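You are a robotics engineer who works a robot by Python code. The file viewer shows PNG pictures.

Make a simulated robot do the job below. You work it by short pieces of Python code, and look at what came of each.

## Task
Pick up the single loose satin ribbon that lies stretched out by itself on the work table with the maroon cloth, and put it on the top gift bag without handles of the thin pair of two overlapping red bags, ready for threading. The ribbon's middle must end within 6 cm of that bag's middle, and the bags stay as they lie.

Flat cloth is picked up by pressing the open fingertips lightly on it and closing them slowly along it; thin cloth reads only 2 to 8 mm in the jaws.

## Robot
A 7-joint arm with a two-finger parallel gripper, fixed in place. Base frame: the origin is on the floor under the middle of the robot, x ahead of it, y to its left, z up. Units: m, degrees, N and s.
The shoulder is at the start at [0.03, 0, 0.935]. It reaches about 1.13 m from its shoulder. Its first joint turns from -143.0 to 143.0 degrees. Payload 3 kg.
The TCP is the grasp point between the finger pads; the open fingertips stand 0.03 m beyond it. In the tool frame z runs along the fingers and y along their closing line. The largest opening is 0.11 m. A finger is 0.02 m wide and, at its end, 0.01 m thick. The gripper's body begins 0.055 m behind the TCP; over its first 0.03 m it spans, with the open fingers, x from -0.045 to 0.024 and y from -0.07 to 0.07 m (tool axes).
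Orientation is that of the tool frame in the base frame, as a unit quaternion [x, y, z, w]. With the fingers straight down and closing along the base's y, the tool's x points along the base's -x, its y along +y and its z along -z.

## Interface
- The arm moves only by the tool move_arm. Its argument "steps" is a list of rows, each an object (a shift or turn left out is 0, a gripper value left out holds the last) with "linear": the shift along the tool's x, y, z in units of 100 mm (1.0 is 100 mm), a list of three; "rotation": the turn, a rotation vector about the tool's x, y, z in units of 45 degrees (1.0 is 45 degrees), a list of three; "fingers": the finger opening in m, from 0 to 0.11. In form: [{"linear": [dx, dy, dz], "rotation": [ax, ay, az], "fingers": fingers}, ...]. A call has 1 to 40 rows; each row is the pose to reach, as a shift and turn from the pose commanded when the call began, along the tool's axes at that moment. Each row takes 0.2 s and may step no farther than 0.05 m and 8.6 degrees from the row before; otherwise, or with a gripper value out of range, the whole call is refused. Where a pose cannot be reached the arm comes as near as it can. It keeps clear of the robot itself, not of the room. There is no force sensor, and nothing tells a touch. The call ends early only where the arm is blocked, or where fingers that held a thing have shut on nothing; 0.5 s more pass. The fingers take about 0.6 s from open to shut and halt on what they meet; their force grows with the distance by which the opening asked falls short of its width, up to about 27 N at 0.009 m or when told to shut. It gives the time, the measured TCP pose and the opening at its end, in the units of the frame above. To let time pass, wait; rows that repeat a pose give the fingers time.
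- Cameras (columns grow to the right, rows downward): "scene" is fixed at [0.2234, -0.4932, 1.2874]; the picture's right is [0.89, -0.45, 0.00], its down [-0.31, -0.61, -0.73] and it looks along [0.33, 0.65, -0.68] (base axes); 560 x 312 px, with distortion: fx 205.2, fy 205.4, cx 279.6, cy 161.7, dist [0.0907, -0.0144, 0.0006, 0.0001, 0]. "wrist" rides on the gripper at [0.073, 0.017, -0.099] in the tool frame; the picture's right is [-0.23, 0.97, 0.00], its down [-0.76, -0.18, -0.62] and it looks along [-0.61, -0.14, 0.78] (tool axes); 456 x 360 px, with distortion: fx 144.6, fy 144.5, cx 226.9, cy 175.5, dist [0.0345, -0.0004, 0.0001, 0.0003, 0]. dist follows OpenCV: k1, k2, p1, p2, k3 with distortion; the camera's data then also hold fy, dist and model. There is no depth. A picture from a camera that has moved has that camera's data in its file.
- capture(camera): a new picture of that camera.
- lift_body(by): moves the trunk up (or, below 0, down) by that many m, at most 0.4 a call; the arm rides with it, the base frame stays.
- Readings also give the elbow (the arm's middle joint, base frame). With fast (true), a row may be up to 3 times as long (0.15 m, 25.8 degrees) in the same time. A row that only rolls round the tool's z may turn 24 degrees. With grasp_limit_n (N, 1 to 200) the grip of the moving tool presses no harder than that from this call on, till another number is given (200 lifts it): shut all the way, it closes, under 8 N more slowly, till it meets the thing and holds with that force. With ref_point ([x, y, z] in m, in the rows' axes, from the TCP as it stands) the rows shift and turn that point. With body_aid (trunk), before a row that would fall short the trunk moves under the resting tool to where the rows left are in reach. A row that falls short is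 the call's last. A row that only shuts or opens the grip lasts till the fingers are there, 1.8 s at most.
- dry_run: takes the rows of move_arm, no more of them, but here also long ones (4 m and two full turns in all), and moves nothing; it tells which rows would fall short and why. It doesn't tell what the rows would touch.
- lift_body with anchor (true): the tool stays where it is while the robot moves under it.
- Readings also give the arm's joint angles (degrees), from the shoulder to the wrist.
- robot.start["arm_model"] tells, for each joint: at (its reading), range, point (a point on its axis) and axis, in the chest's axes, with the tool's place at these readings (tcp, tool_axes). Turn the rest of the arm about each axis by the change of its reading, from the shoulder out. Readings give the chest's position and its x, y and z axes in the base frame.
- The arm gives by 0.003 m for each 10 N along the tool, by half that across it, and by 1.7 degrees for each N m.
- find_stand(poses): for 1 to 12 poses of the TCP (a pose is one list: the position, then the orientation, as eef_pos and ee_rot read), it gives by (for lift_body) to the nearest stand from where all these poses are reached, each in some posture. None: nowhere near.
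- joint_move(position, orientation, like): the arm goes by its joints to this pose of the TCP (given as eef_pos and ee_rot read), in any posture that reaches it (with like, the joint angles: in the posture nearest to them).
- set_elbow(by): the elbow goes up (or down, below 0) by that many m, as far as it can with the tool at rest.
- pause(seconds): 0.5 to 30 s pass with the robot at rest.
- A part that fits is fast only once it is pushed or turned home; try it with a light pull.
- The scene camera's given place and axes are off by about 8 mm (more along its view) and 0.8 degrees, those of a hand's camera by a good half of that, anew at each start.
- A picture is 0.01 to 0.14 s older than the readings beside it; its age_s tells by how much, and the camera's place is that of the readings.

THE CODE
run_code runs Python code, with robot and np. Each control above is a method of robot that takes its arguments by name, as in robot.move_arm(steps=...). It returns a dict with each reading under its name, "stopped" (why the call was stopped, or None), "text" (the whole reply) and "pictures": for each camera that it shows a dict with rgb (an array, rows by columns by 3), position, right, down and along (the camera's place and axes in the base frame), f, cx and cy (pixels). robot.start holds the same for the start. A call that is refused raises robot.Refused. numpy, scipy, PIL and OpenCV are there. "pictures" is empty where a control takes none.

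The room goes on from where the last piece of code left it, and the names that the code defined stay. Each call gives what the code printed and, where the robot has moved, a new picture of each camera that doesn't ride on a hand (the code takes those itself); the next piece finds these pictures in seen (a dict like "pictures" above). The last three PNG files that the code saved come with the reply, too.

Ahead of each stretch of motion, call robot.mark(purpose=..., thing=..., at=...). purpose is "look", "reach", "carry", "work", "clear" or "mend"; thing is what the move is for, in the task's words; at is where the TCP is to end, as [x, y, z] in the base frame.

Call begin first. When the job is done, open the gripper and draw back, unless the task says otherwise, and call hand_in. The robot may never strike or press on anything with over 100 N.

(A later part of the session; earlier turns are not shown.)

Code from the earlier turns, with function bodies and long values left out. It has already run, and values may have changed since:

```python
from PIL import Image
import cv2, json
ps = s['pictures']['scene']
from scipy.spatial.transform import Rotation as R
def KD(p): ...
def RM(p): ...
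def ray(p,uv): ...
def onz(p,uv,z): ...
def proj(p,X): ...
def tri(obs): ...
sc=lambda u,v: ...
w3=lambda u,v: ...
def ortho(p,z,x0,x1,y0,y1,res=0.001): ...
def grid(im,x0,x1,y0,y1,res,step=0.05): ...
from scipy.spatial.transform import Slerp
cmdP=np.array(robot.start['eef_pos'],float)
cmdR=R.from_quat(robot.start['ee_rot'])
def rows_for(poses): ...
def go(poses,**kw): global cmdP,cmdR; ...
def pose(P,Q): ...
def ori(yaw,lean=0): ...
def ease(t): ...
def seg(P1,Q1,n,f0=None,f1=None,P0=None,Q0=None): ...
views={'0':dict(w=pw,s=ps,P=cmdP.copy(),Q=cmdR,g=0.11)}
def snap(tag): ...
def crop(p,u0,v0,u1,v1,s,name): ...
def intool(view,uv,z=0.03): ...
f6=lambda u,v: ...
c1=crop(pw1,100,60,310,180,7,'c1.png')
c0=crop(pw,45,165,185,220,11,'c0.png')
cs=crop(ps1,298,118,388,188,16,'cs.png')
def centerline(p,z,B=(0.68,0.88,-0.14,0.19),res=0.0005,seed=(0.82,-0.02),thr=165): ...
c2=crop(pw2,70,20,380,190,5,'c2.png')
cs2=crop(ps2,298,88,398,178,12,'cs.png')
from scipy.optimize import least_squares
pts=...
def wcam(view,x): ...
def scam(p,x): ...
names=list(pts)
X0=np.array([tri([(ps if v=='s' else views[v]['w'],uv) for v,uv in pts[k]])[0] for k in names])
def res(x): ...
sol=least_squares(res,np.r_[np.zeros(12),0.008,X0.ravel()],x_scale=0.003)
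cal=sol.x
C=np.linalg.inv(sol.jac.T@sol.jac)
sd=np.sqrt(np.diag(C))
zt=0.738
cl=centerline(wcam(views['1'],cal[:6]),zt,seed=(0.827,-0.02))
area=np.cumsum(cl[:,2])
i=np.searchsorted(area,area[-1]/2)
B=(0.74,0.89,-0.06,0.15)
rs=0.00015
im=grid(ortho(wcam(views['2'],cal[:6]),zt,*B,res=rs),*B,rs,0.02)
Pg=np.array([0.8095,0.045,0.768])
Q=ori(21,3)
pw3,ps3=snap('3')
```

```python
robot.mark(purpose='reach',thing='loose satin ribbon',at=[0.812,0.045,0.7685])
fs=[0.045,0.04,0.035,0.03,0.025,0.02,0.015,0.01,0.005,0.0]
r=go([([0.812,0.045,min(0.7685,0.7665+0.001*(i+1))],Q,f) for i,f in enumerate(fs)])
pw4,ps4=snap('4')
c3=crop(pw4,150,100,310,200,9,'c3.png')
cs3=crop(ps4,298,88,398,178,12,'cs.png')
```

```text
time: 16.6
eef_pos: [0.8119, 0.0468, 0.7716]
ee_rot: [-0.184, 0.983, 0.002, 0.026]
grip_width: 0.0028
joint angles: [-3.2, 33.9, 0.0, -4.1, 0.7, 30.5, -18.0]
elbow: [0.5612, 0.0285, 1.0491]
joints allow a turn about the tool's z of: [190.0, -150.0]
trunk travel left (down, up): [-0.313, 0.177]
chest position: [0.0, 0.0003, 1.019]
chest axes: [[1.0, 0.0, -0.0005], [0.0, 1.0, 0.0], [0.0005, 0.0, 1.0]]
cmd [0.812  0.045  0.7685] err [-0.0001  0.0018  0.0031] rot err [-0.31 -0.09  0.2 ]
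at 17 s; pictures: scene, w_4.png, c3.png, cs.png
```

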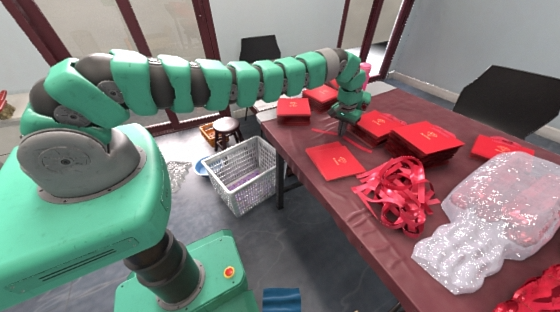

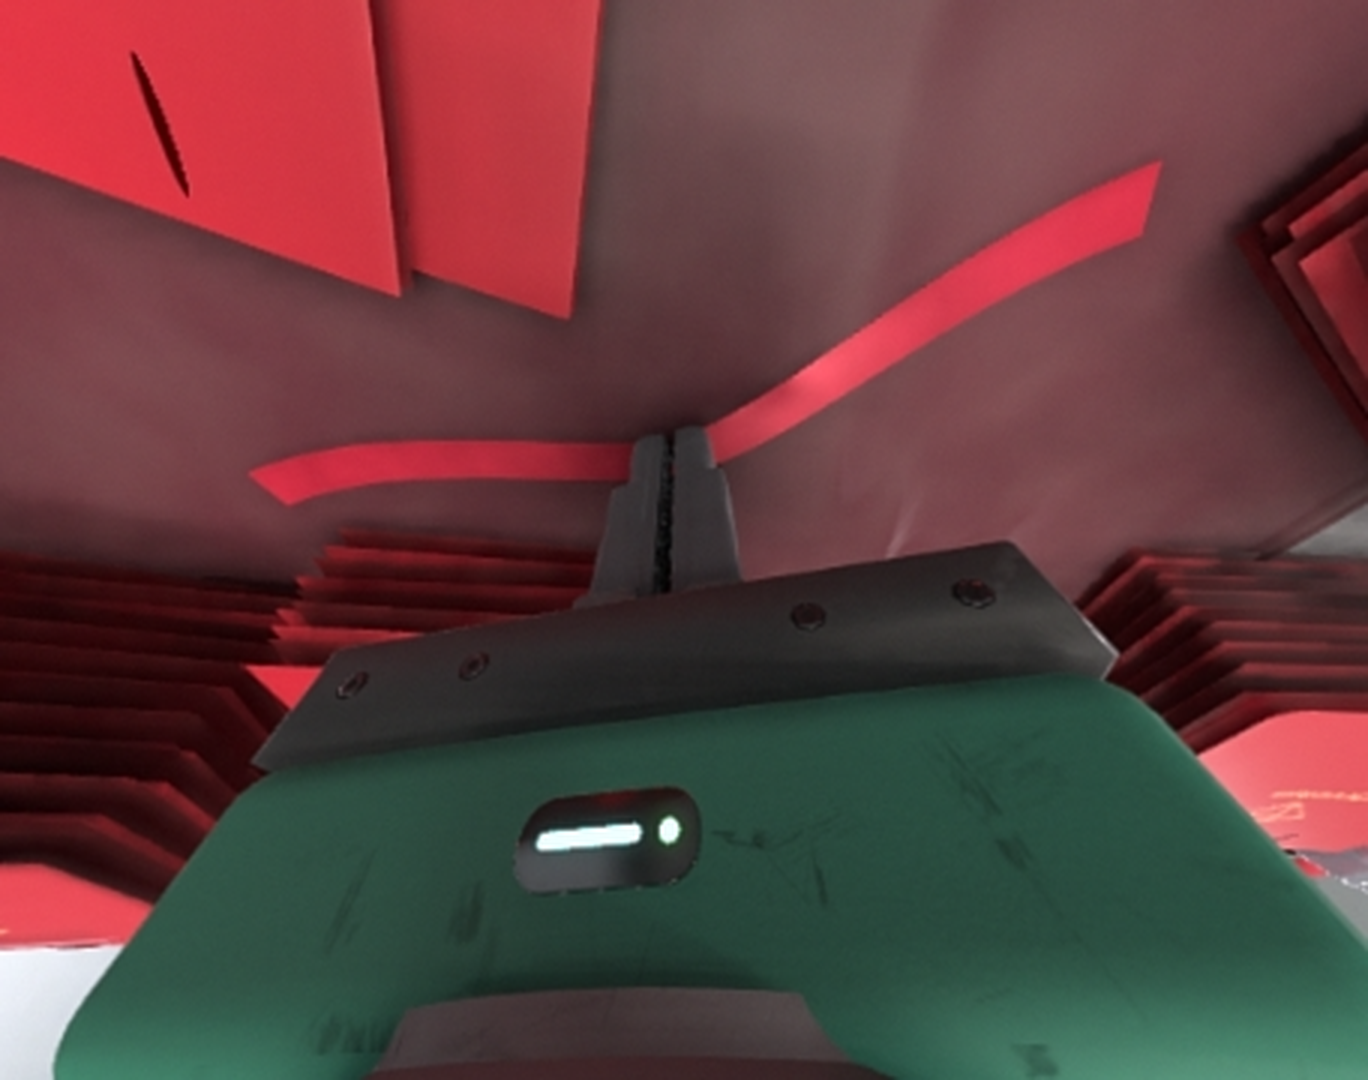

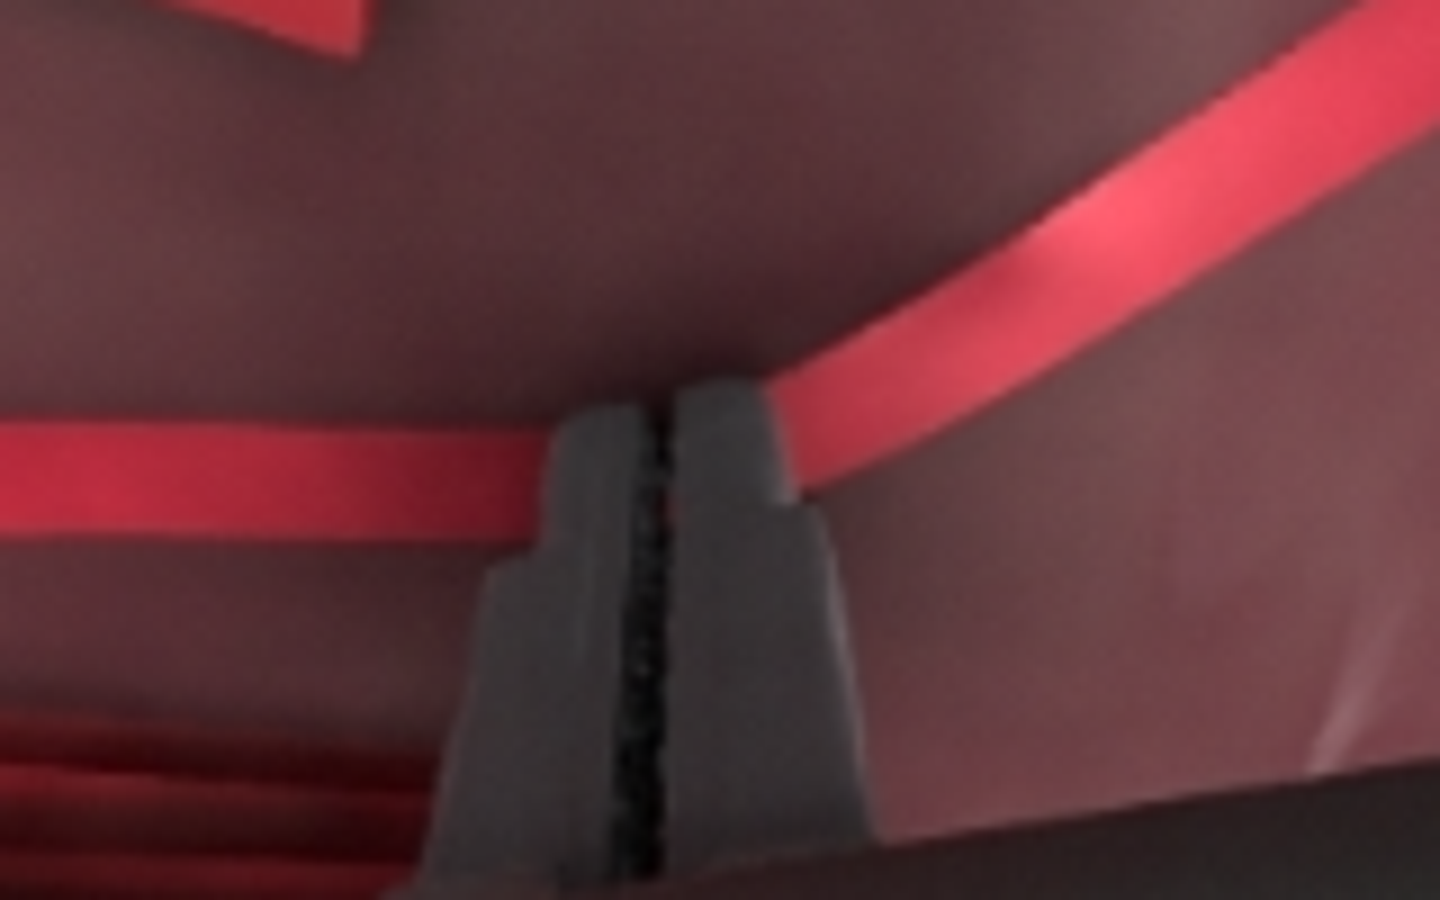

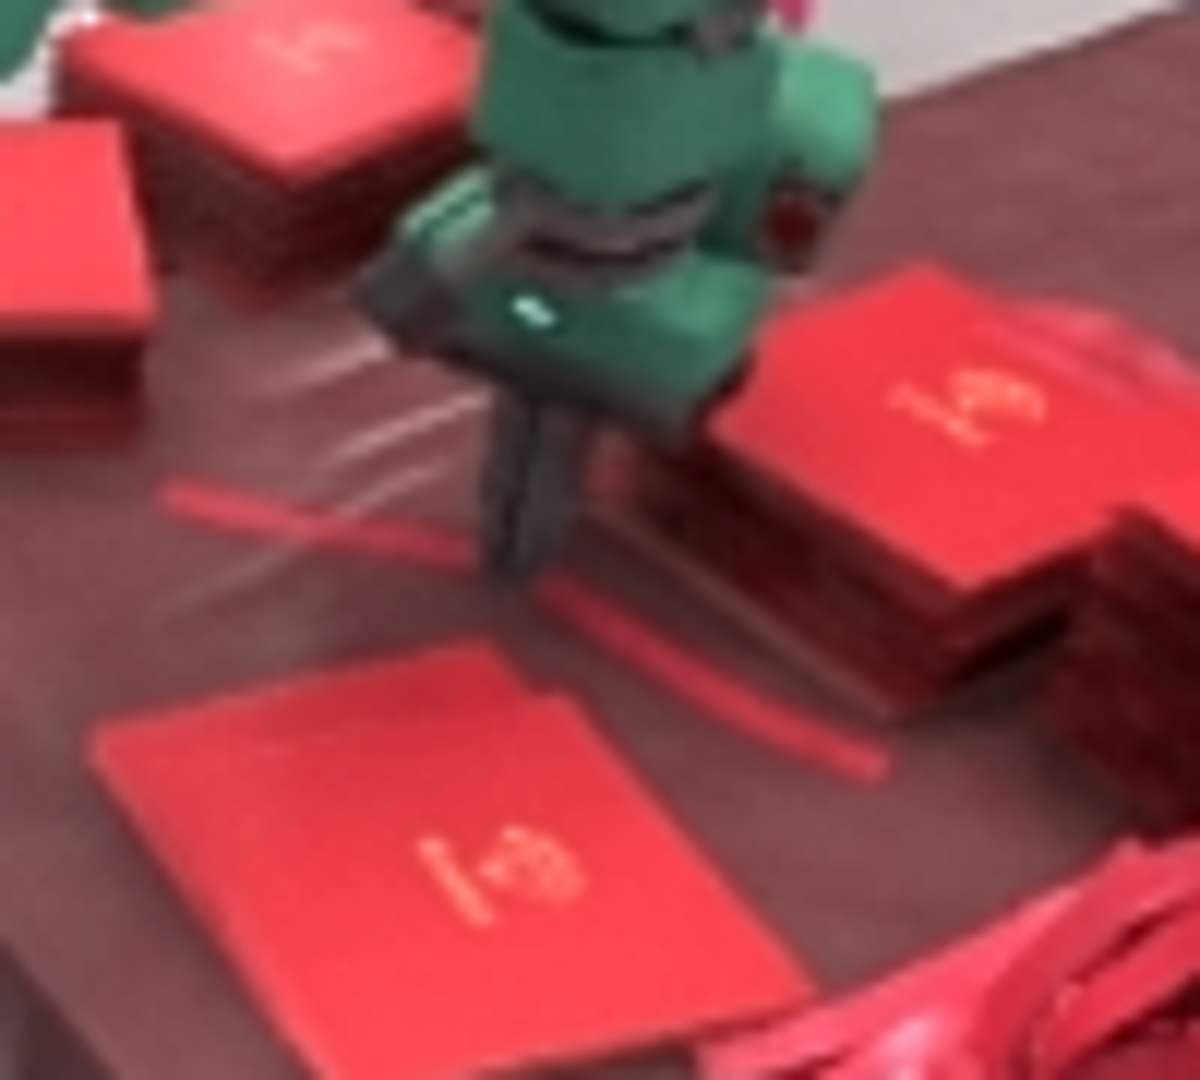

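```python
def bez(Ps,Q1,n,rot=lambda s:s):
    Ps=[np.array(p,float) for p in Ps]; sl=Slerp([0,1],R.concatenate([cmdR,Q1])); out=[]
    for i in range(1,n+1):
        s=ease(i/n); P=(1-s)**3*Ps[0]+3*s*(1-s)**2*Ps[1]+3*s*s*(1-s)*Ps[2]+s**3*Ps[3]
        out.append((P,sl(float(np.clip(rot(i/n),0,1))),None))
    return out
bagM=np.array([0.682,-0.087,0.754])
path=bez([cmdP,[0.806,0.045,0.87],[0.795,0.025,0.945],[0.735,-0.045,0.945]],ori(-50,0),20,rot=lambda t:ease(np.clip((t-0.25)/0.75,0,1)))
d=robot.dry_run(steps=rows_for(path))['text']; print(d)
if d.startswith('every'):
    robot.mark(purpose='carry',thing='loose satin ribbon',at=[0.682,-0.087,0.795])
    r=go(path)
    pw5,ps5=snap('5')
    cs5=crop(ps5,288,88,398,198,10,'cs.png')
```

```text
every row is in reach
time: 21.1
eef_pos: [0.7356, -0.0424, 0.9464]
ee_rot: [0.422, 0.907, 0.002, 0.0]
grip_width: 0.0028
joint angles: [-12.9, 21.7, 11.4, 7.3, -9.3, 28.0, 42.9]
elbow: [0.5067, -0.0163, 1.2607]
joints allow a turn about the tool's z of: [140.0, -220.0]
trunk travel left (down, up): [-0.313, 0.177]
chest position: [0.0002, 0.0003, 1.019]
chest axes: [[1.0, 0.0, -0.0007], [0.0, 1.0, 0.0], [0.0007, 0.0, 1.0]]
cmd [ 0.735 -0.045  0.945] err [0.0006 0.0026 0.0014] rot err [ 0.21 -0.1   0.1 ]
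at 21 s; pictures: scene, w_5.png, cs.png
```

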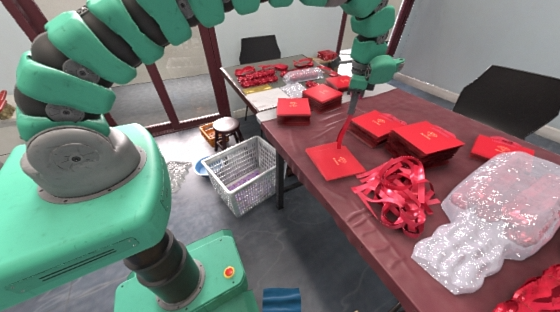

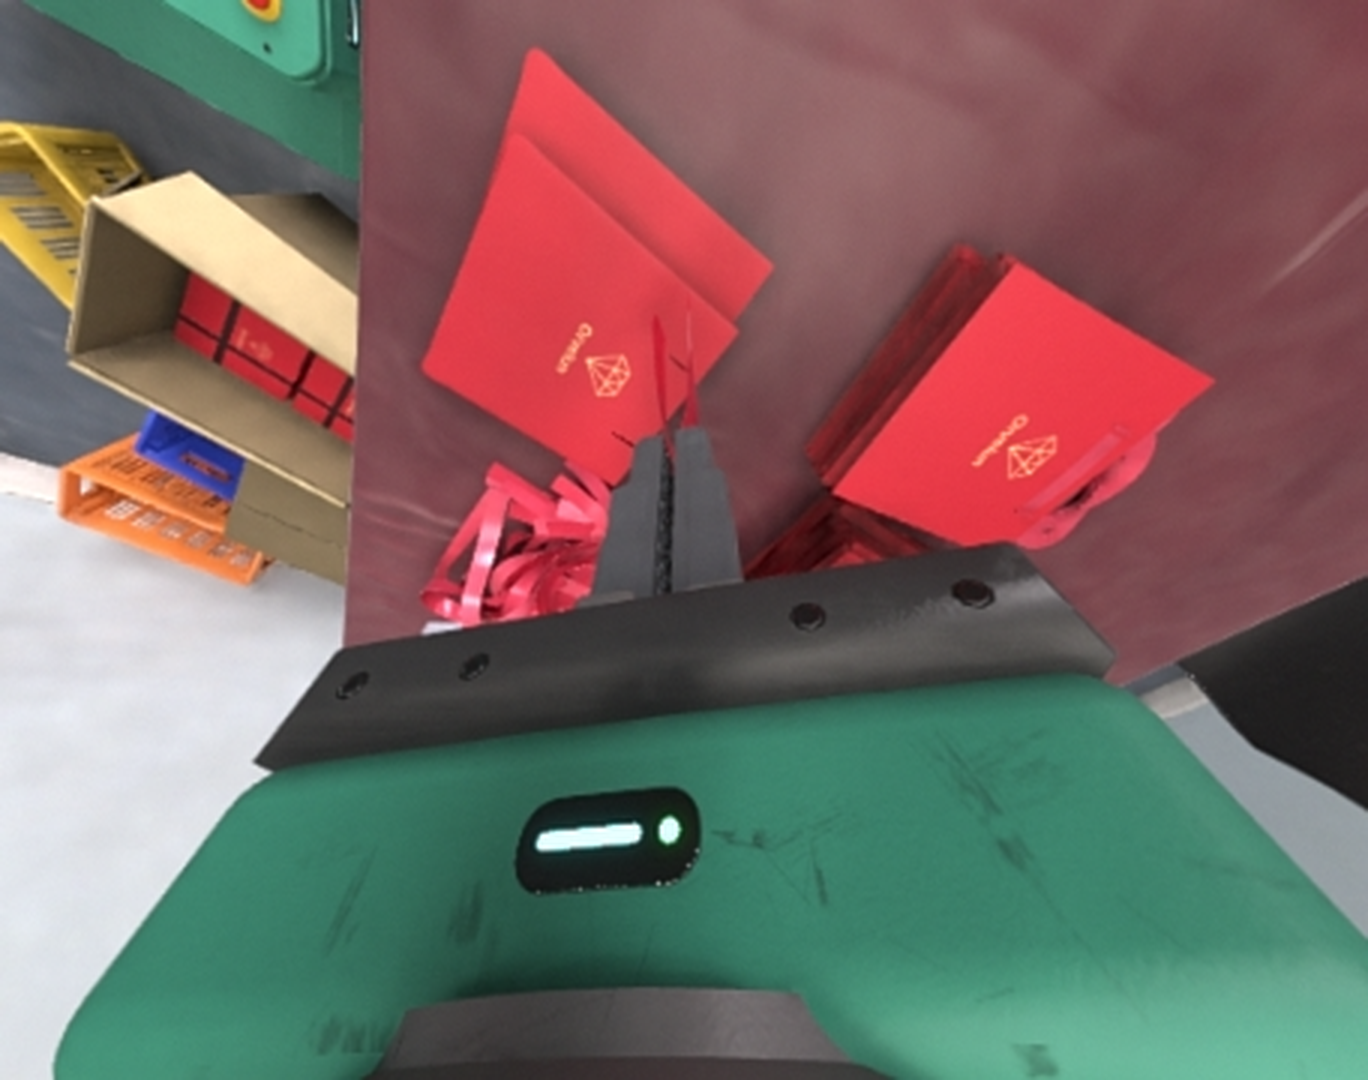

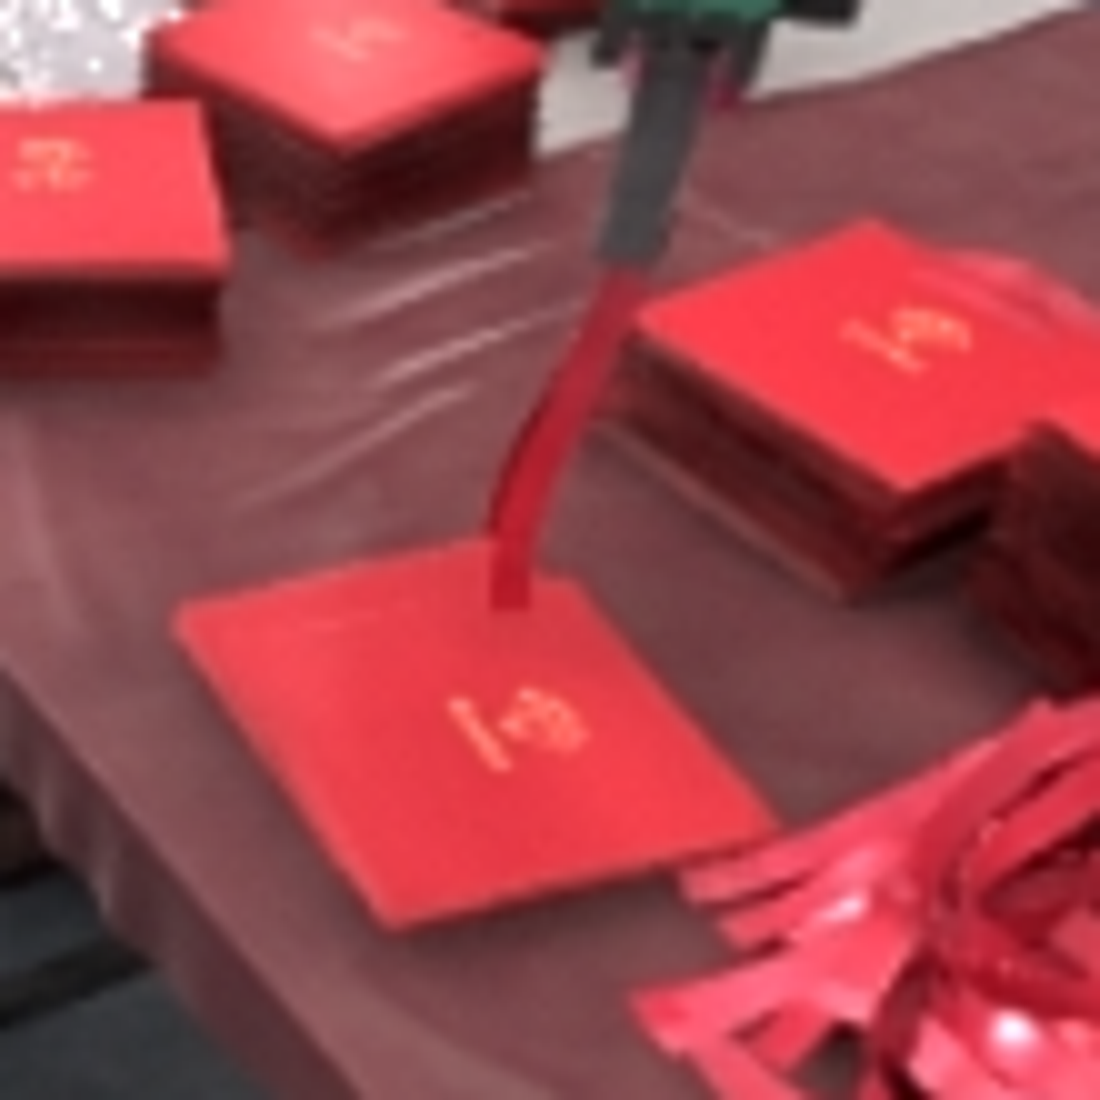

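```python
W5=wcam(views['5'],cal[:6]); S=scam(ps5,cal[6:12])
cor=np.array([onz(W5,w3(*uv),0.753) for uv in [(520,131),(738,330),(612,489),(420,368)]])
print(cor.round(4),cor.mean(0))
print('low',[onz(W5,w3(*uv),0.747).round(4) for uv in [(534,45),(774,267)]])
print('logo',tri([(W5,w3(586,358)),(wcam(views['1'],cal[:6]),w3(184,17)),(S,cs(648,680))]))
print('farL',tri([(W5,w3(738,330)),(wcam(views['2'],cal[:6]),c2(400,386)),(wcam(views['3'],cal[:6]),w3(398,301))]))
X,e=tri([(W5,w3(657,322)),(S,cs5(510,608))]); print('end',X,e,views['5']['Q'].inv().apply(X-views['5']['P']))
c5=crop(pw5,180,80,270,170,12,'c5.png')
```

```text
[[ 0.621   0.0012  0.753 ]
 [ 0.7644 -0.0268  0.753 ]
 [ 0.7366 -0.1746  0.753 ]
 [ 0.5893 -0.1436  0.753 ]] [ 0.67781804 -0.08597595  0.753     ]
low [array([0.6187, 0.032 , 0.747 ]), array([0.7665, 0.0111, 0.747 ])]
logo (array([ 0.68837239, -0.08771575,  0.75355081]), [np.float64(0.004003281860243181), np.float64(0.002428723597375458), np.float64(0.0018815346739247502)])
farL (array([ 0.76727166, -0.02467022,  0.75991635]), [np.float64(0.0043812466663738035), np.float64(0.0018245727875773215), np.float64(0.0026742270041316633)])
end [ 0.71922692 -0.0450108   0.76746536] [np.float64(0.003923567742931214), np.float64(0.003923567742931297)] [ 0.00824687 -0.01485477  0.17889613]
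at 21 s; pictures: c5.png
```

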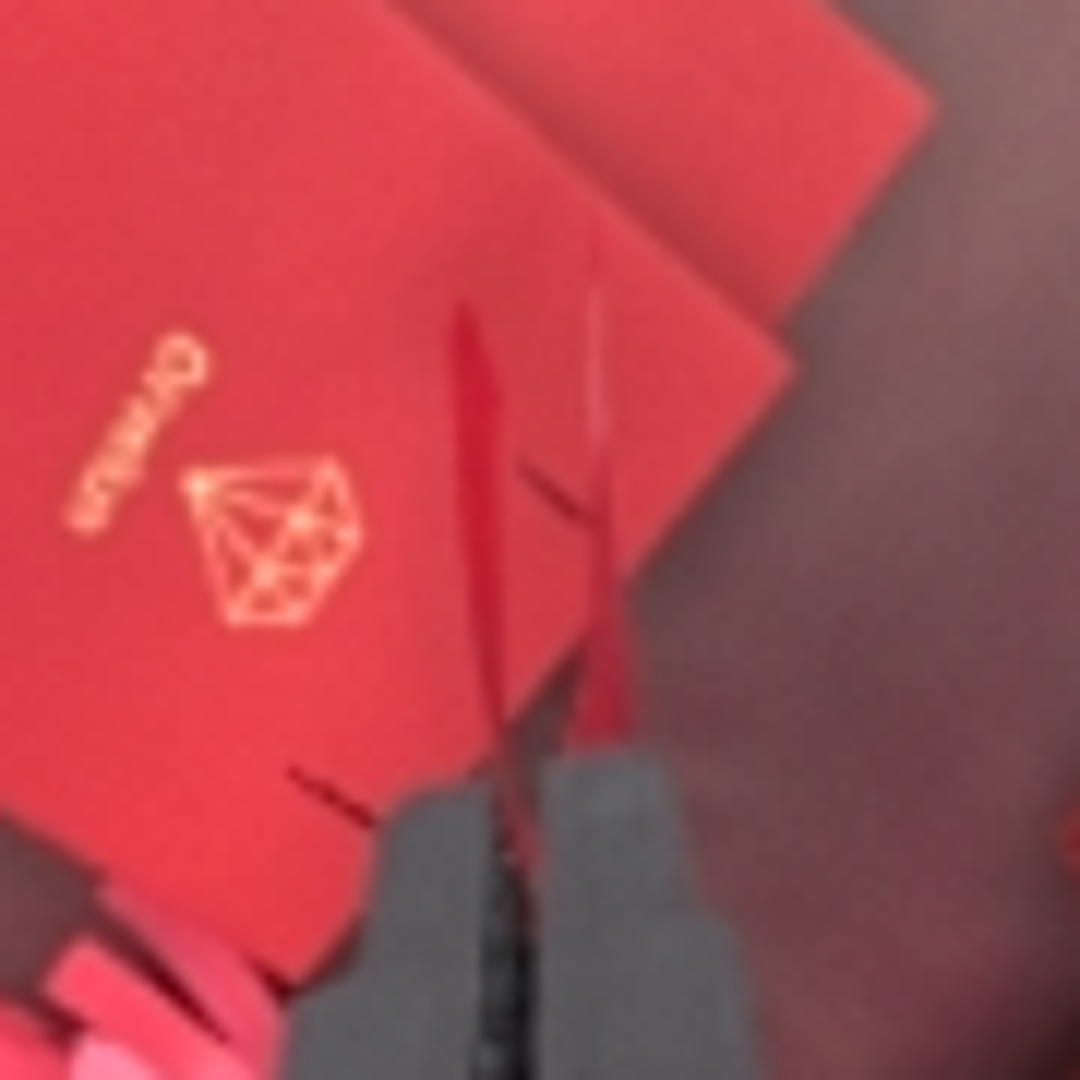

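```python
bagM=np.array([0.679,-0.086,0.754])
Qp=ori(-55,0)
path=bez([cmdP,[0.684,-0.090,0.948],[0.683,-0.091,0.955],[0.683,-0.091,0.845]],Qp,15,rot=lambda t:ease(np.clip(t/0.5,0,1)))
print(np.array([p[0] for p in path]).round(3))
d=robot.dry_run(steps=rows_for(path))['text']; print(d)
if d.startswith('every'):
    robot.mark(purpose='carry',thing='loose satin ribbon',at=[0.683,-0.091,0.795])
    r=go(path)
    pw6,ps6=snap('6')
    c6=crop(pw6,130,60,330,200,7,'c6.png')
    cs5=crop(ps6,288,88,398,198,10,'cs.png')
```

```text
[[ 0.733 -0.047  0.945]
 [ 0.728 -0.051  0.945]
 [ 0.721 -0.058  0.946]
 [ 0.713 -0.065  0.946]
 [ 0.705 -0.072  0.946]
 [ 0.698 -0.078  0.944]
 [ 0.692 -0.083  0.94 ]
 [ 0.688 -0.086  0.933]
 [ 0.686 -0.089  0.923]
 [ 0.684 -0.09   0.909]
 [ 0.683 -0.091  0.893]
 [ 0.683 -0.091  0.876]
 [ 0.683 -0.091  0.86 ]
 [ 0.683 -0.091  0.849]
 [ 0.683 -0.091  0.845]]
every row is in reach
time: 24.8
eef_pos: [0.6818, -0.0896, 0.8468]
ee_rot: [0.462, 0.887, 0.0, -0.001]
grip_width: 0.0028
joint angles: [-9.6, 20.6, 14.0, 13.8, -14.6, 20.3, 46.7]
elbow: [0.4945, -0.0635, 1.23]
joints allow a turn about the tool's z of: [140.0, -210.0]
trunk travel left (down, up): [-0.313, 0.177]
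chest position: [0.0004, 0.0002, 1.019]
chest axes: [[1.0, 0.0, -0.0008], [0.0, 1.0, 0.0001], [0.0008, -0.0001, 1.0]]
cmd [ 0.683 -0.091  0.845] err [-0.0012  0.0014  0.0018] rot err [ 0.05  0.1  -0.03]
at 25 s; pictures: scene, w_6.png, c6.png, cs.png
```

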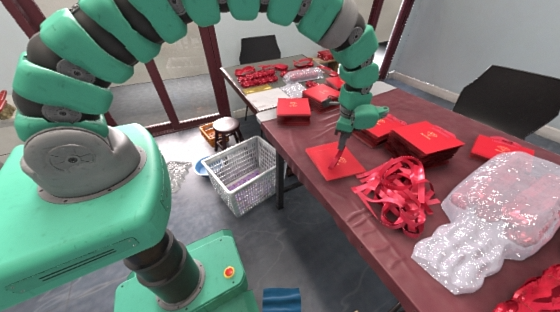

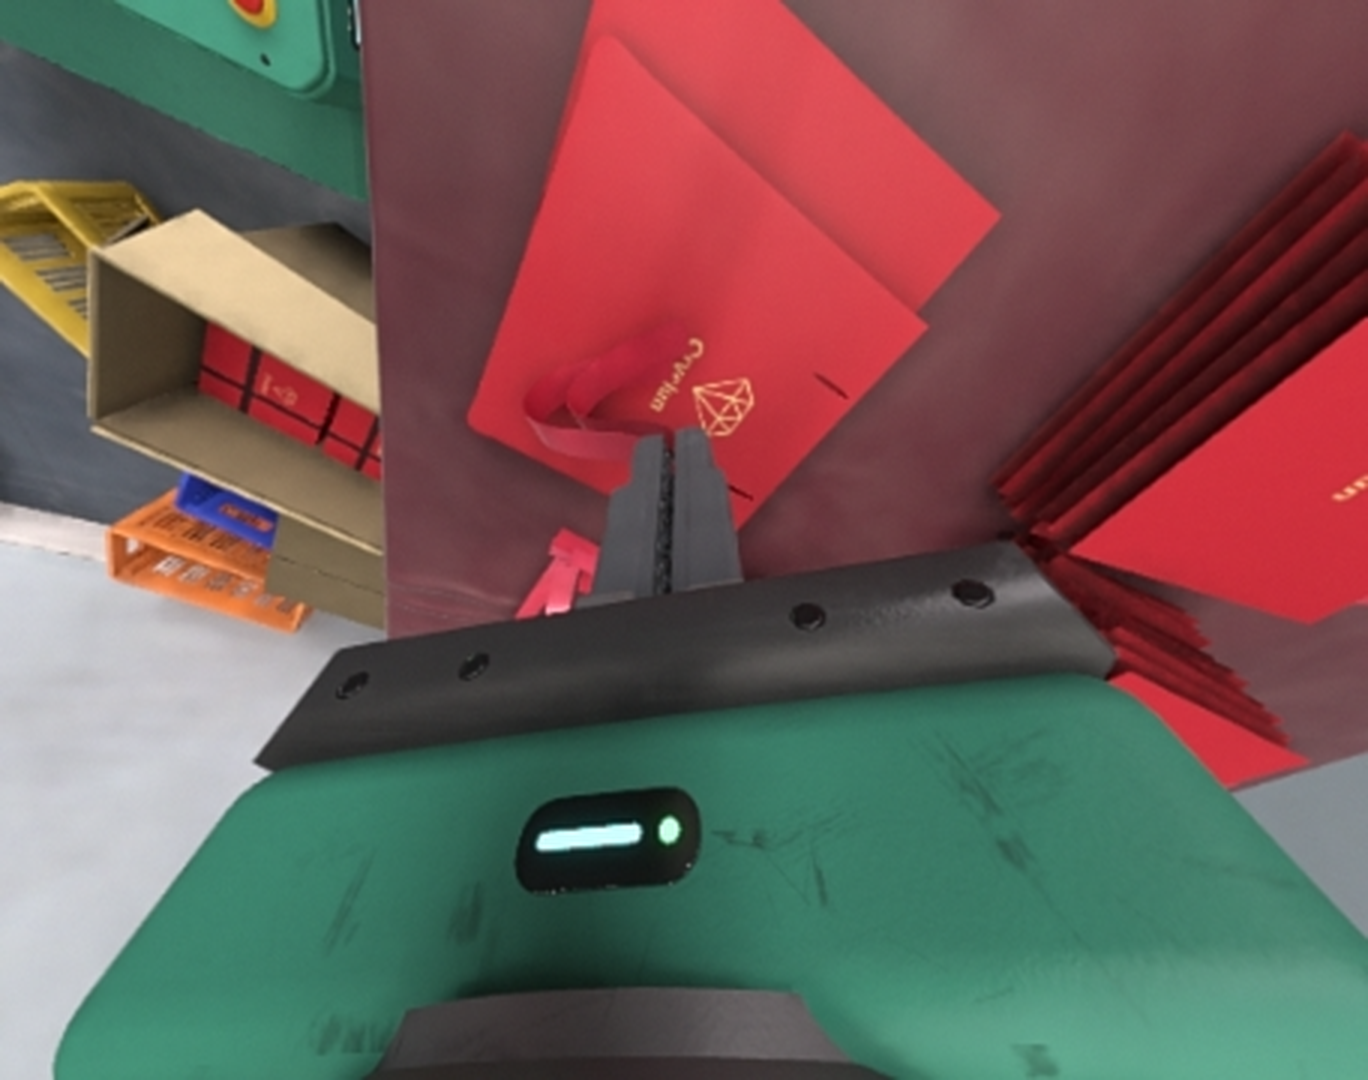

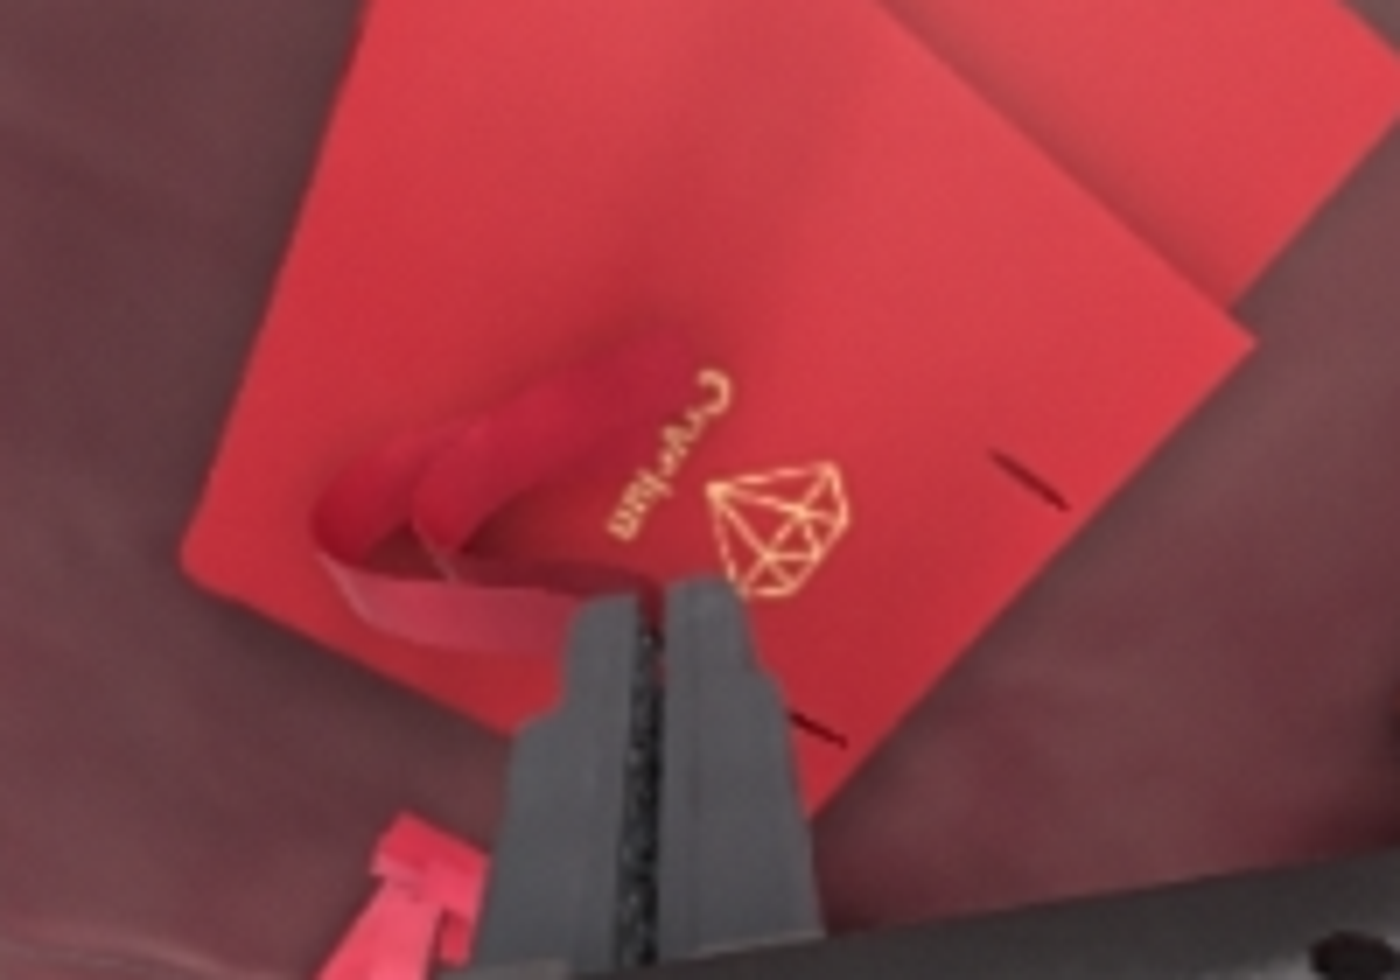

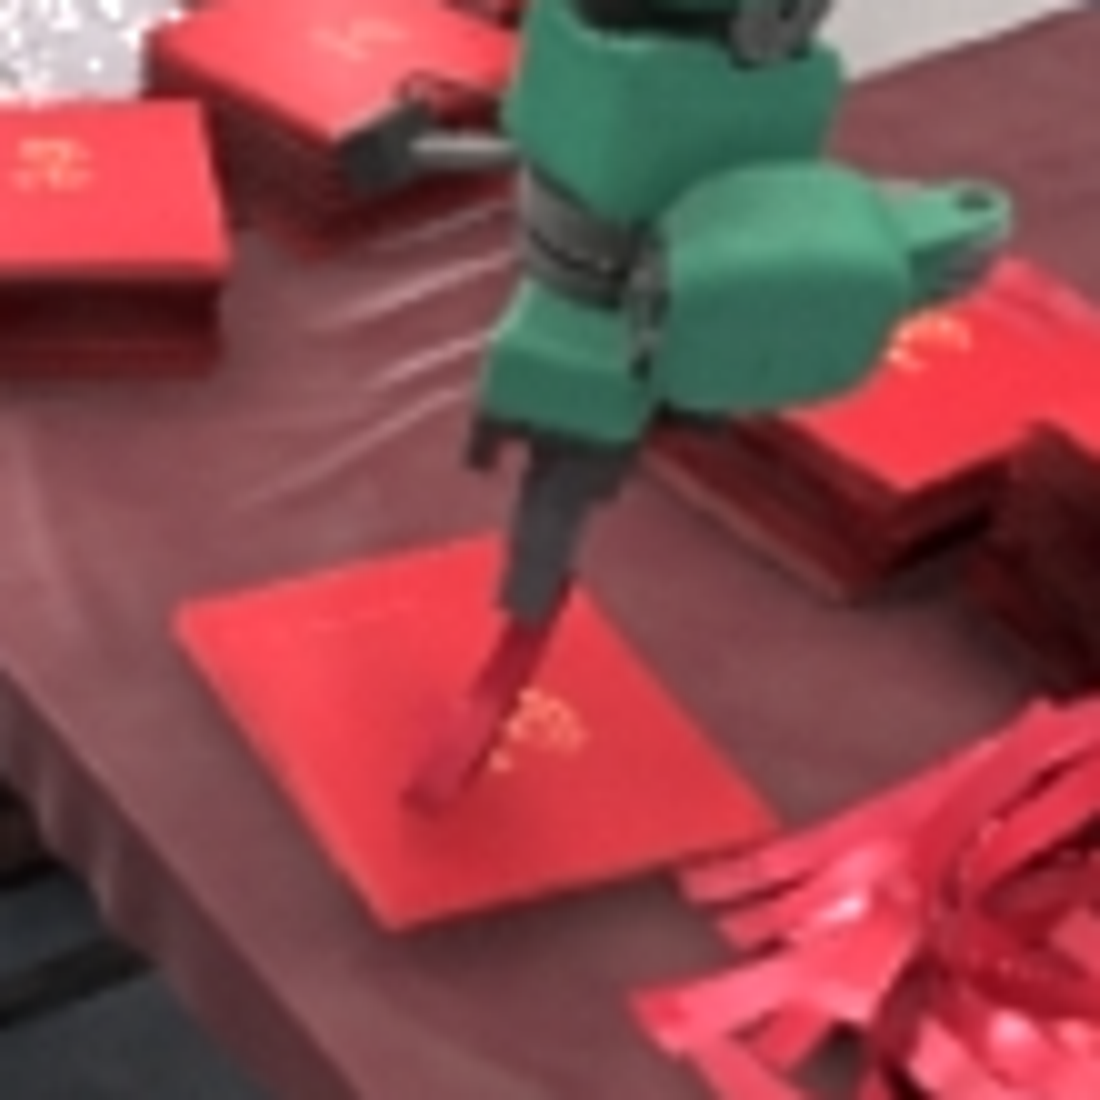

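```python
robot.mark(purpose='carry',thing='loose satin ribbon',at=[0.693,-0.082,0.795])
r=go(seg([0.693,-0.082,0.795],Qp,7))
pw7,ps7=snap('7')
c6=crop(pw7,130,80,330,220,7,'c6.png')
cs5=crop(ps7,288,88,398,198,10,'cs.png')
```

```text
time: 26.5
eef_pos: [0.6921, -0.0811, 0.7963]
ee_rot: [0.462, 0.887, -0.001, -0.001]
grip_width: 0.0028
joint angles: [-10.8, 22.9, 14.0, 12.8, -11.6, 19.4, 45.7]
elbow: [0.5125, -0.0505, 1.1874]
joints allow a turn about the tool's z of: [140.0, -220.0]
trunk travel left (down, up): [-0.313, 0.177]
chest position: [0.0003, 0.0003, 1.019]
chest axes: [[1.0, 0.0, -0.0008], [0.0, 1.0, 0.0], [0.0008, 0.0, 1.0]]
cmd [ 0.693 -0.082  0.795] err [-0.0009  0.0009  0.0013] rot err [-0.05  0.15 -0.03]
at 27 s; pictures: scene, w_7.png, c6.png, cs.png
```

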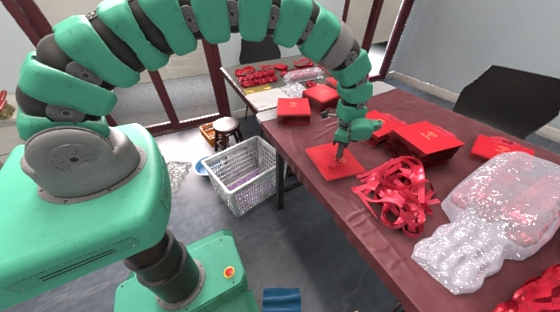

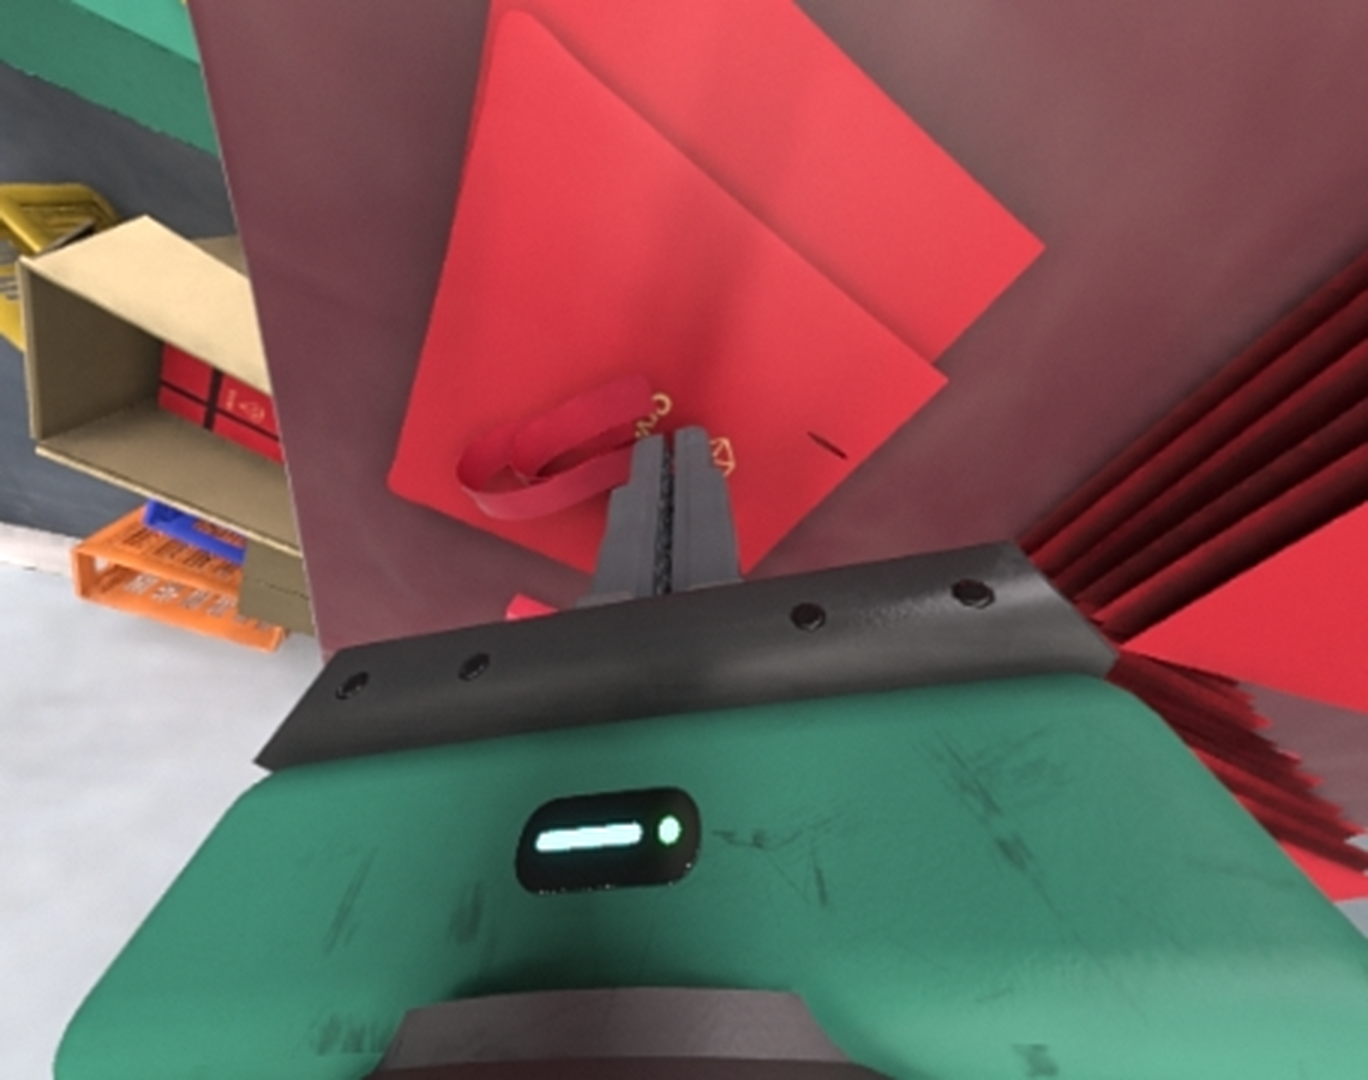

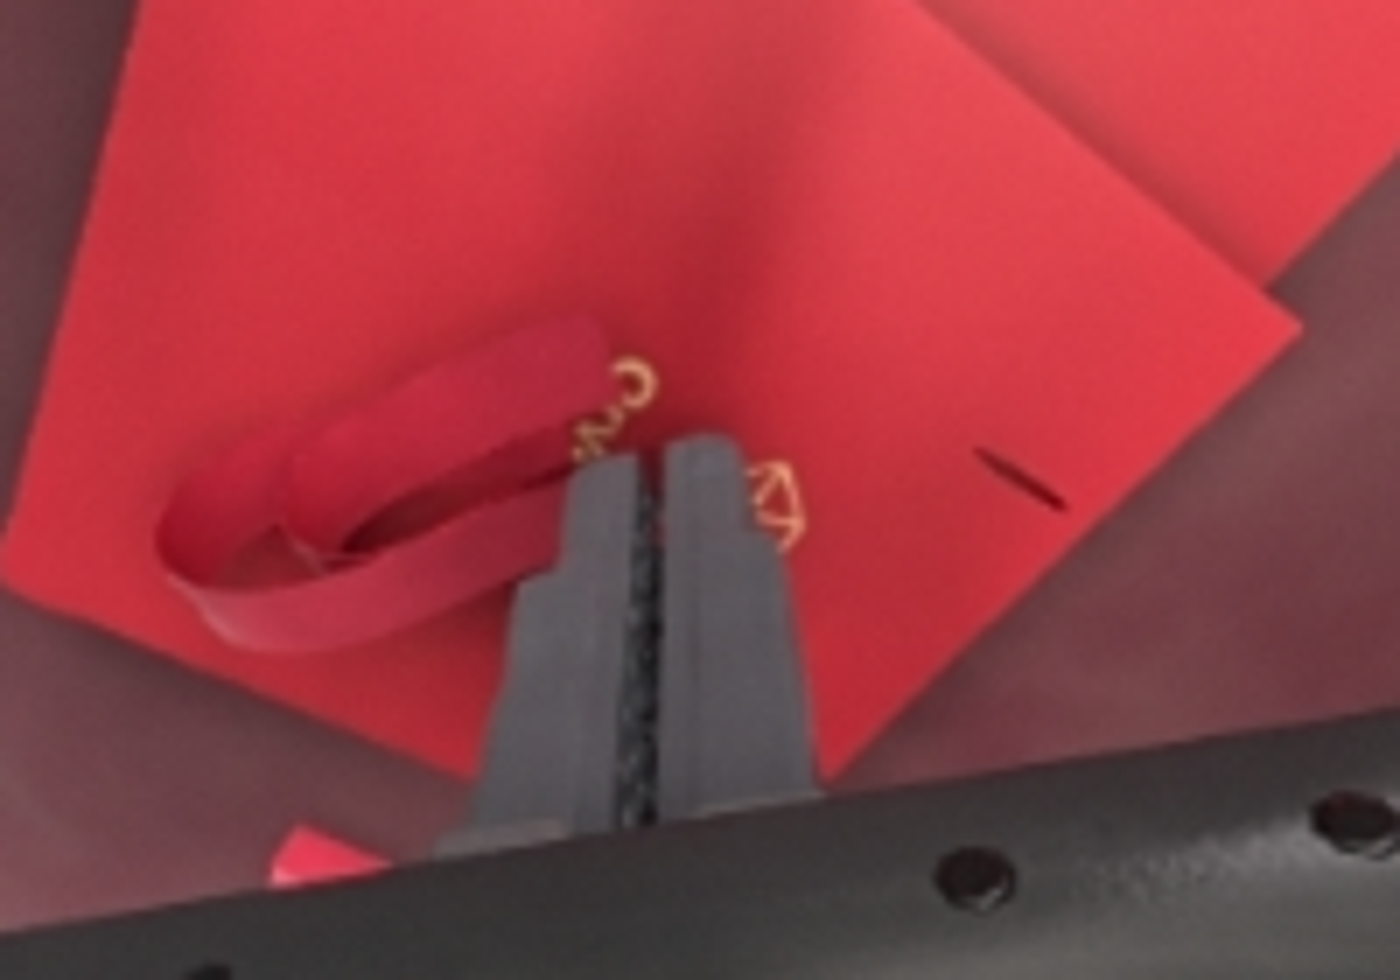

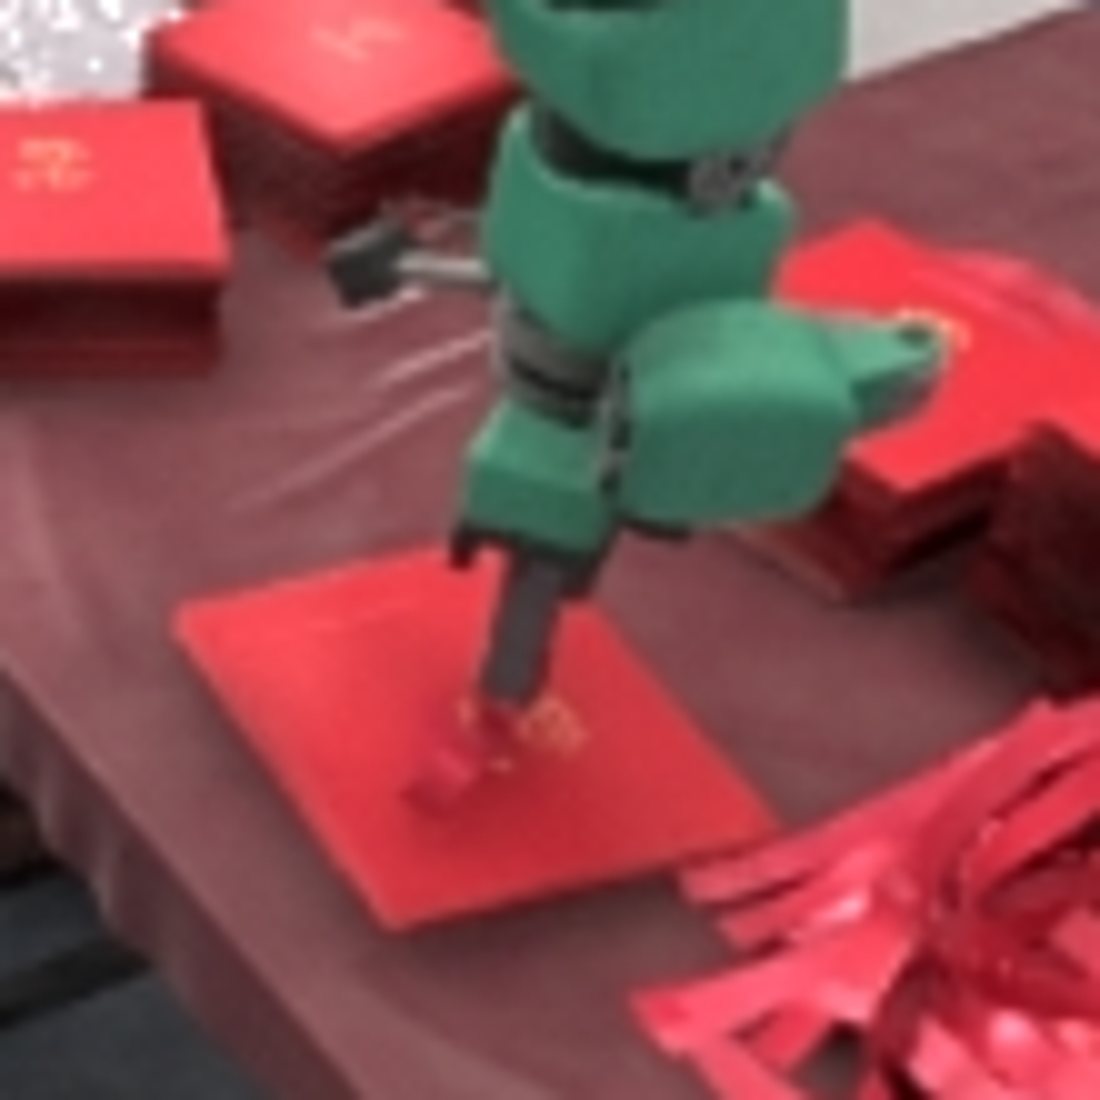

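```python
robot.mark(purpose='clear',thing='loose satin ribbon',at=[0.693,-0.075,0.94])
path=[(cmdP.copy(),Qp,0.04)]+seg([0.693,-0.075,0.94],Qp,10)
for i in range(5,11): path[i]=(path[i][0],path[i][1],0.04+(i-4)*0.008)
r=go(path)
pw8,ps8=snap('8')
c8=crop(pw8,140,30,300,170,8,'c8.png')
cs5=crop(ps8,288,88,398,198,10,'cs.png')
```

```text
time: 29.6
eef_pos: [0.6925, -0.0748, 0.9417]
ee_rot: [0.462, 0.887, 0.0, -0.002]
grip_width: 0.0885
joint angles: [-9.8, 18.7, 12.2, 12.1, -13.7, 24.6, 48.2]
elbow: [0.4797, -0.0479, 1.2914]
joints allow a turn about the tool's z of: [140.0, -220.0]
trunk travel left (down, up): [-0.313, 0.177]
chest position: [0.0003, 0.0003, 1.019]
chest axes: [[1.0, 0.0, -0.0008], [0.0, 1.0, 0.0], [0.0008, 0.0, 1.0]]
cmd [ 0.693 -0.075  0.94 ] err [-0.0005  0.0002  0.0017] rot err [ 0.11  0.2  -0.03]
at 30 s; pictures: scene, w_8.png, c8.png, cs.png
```

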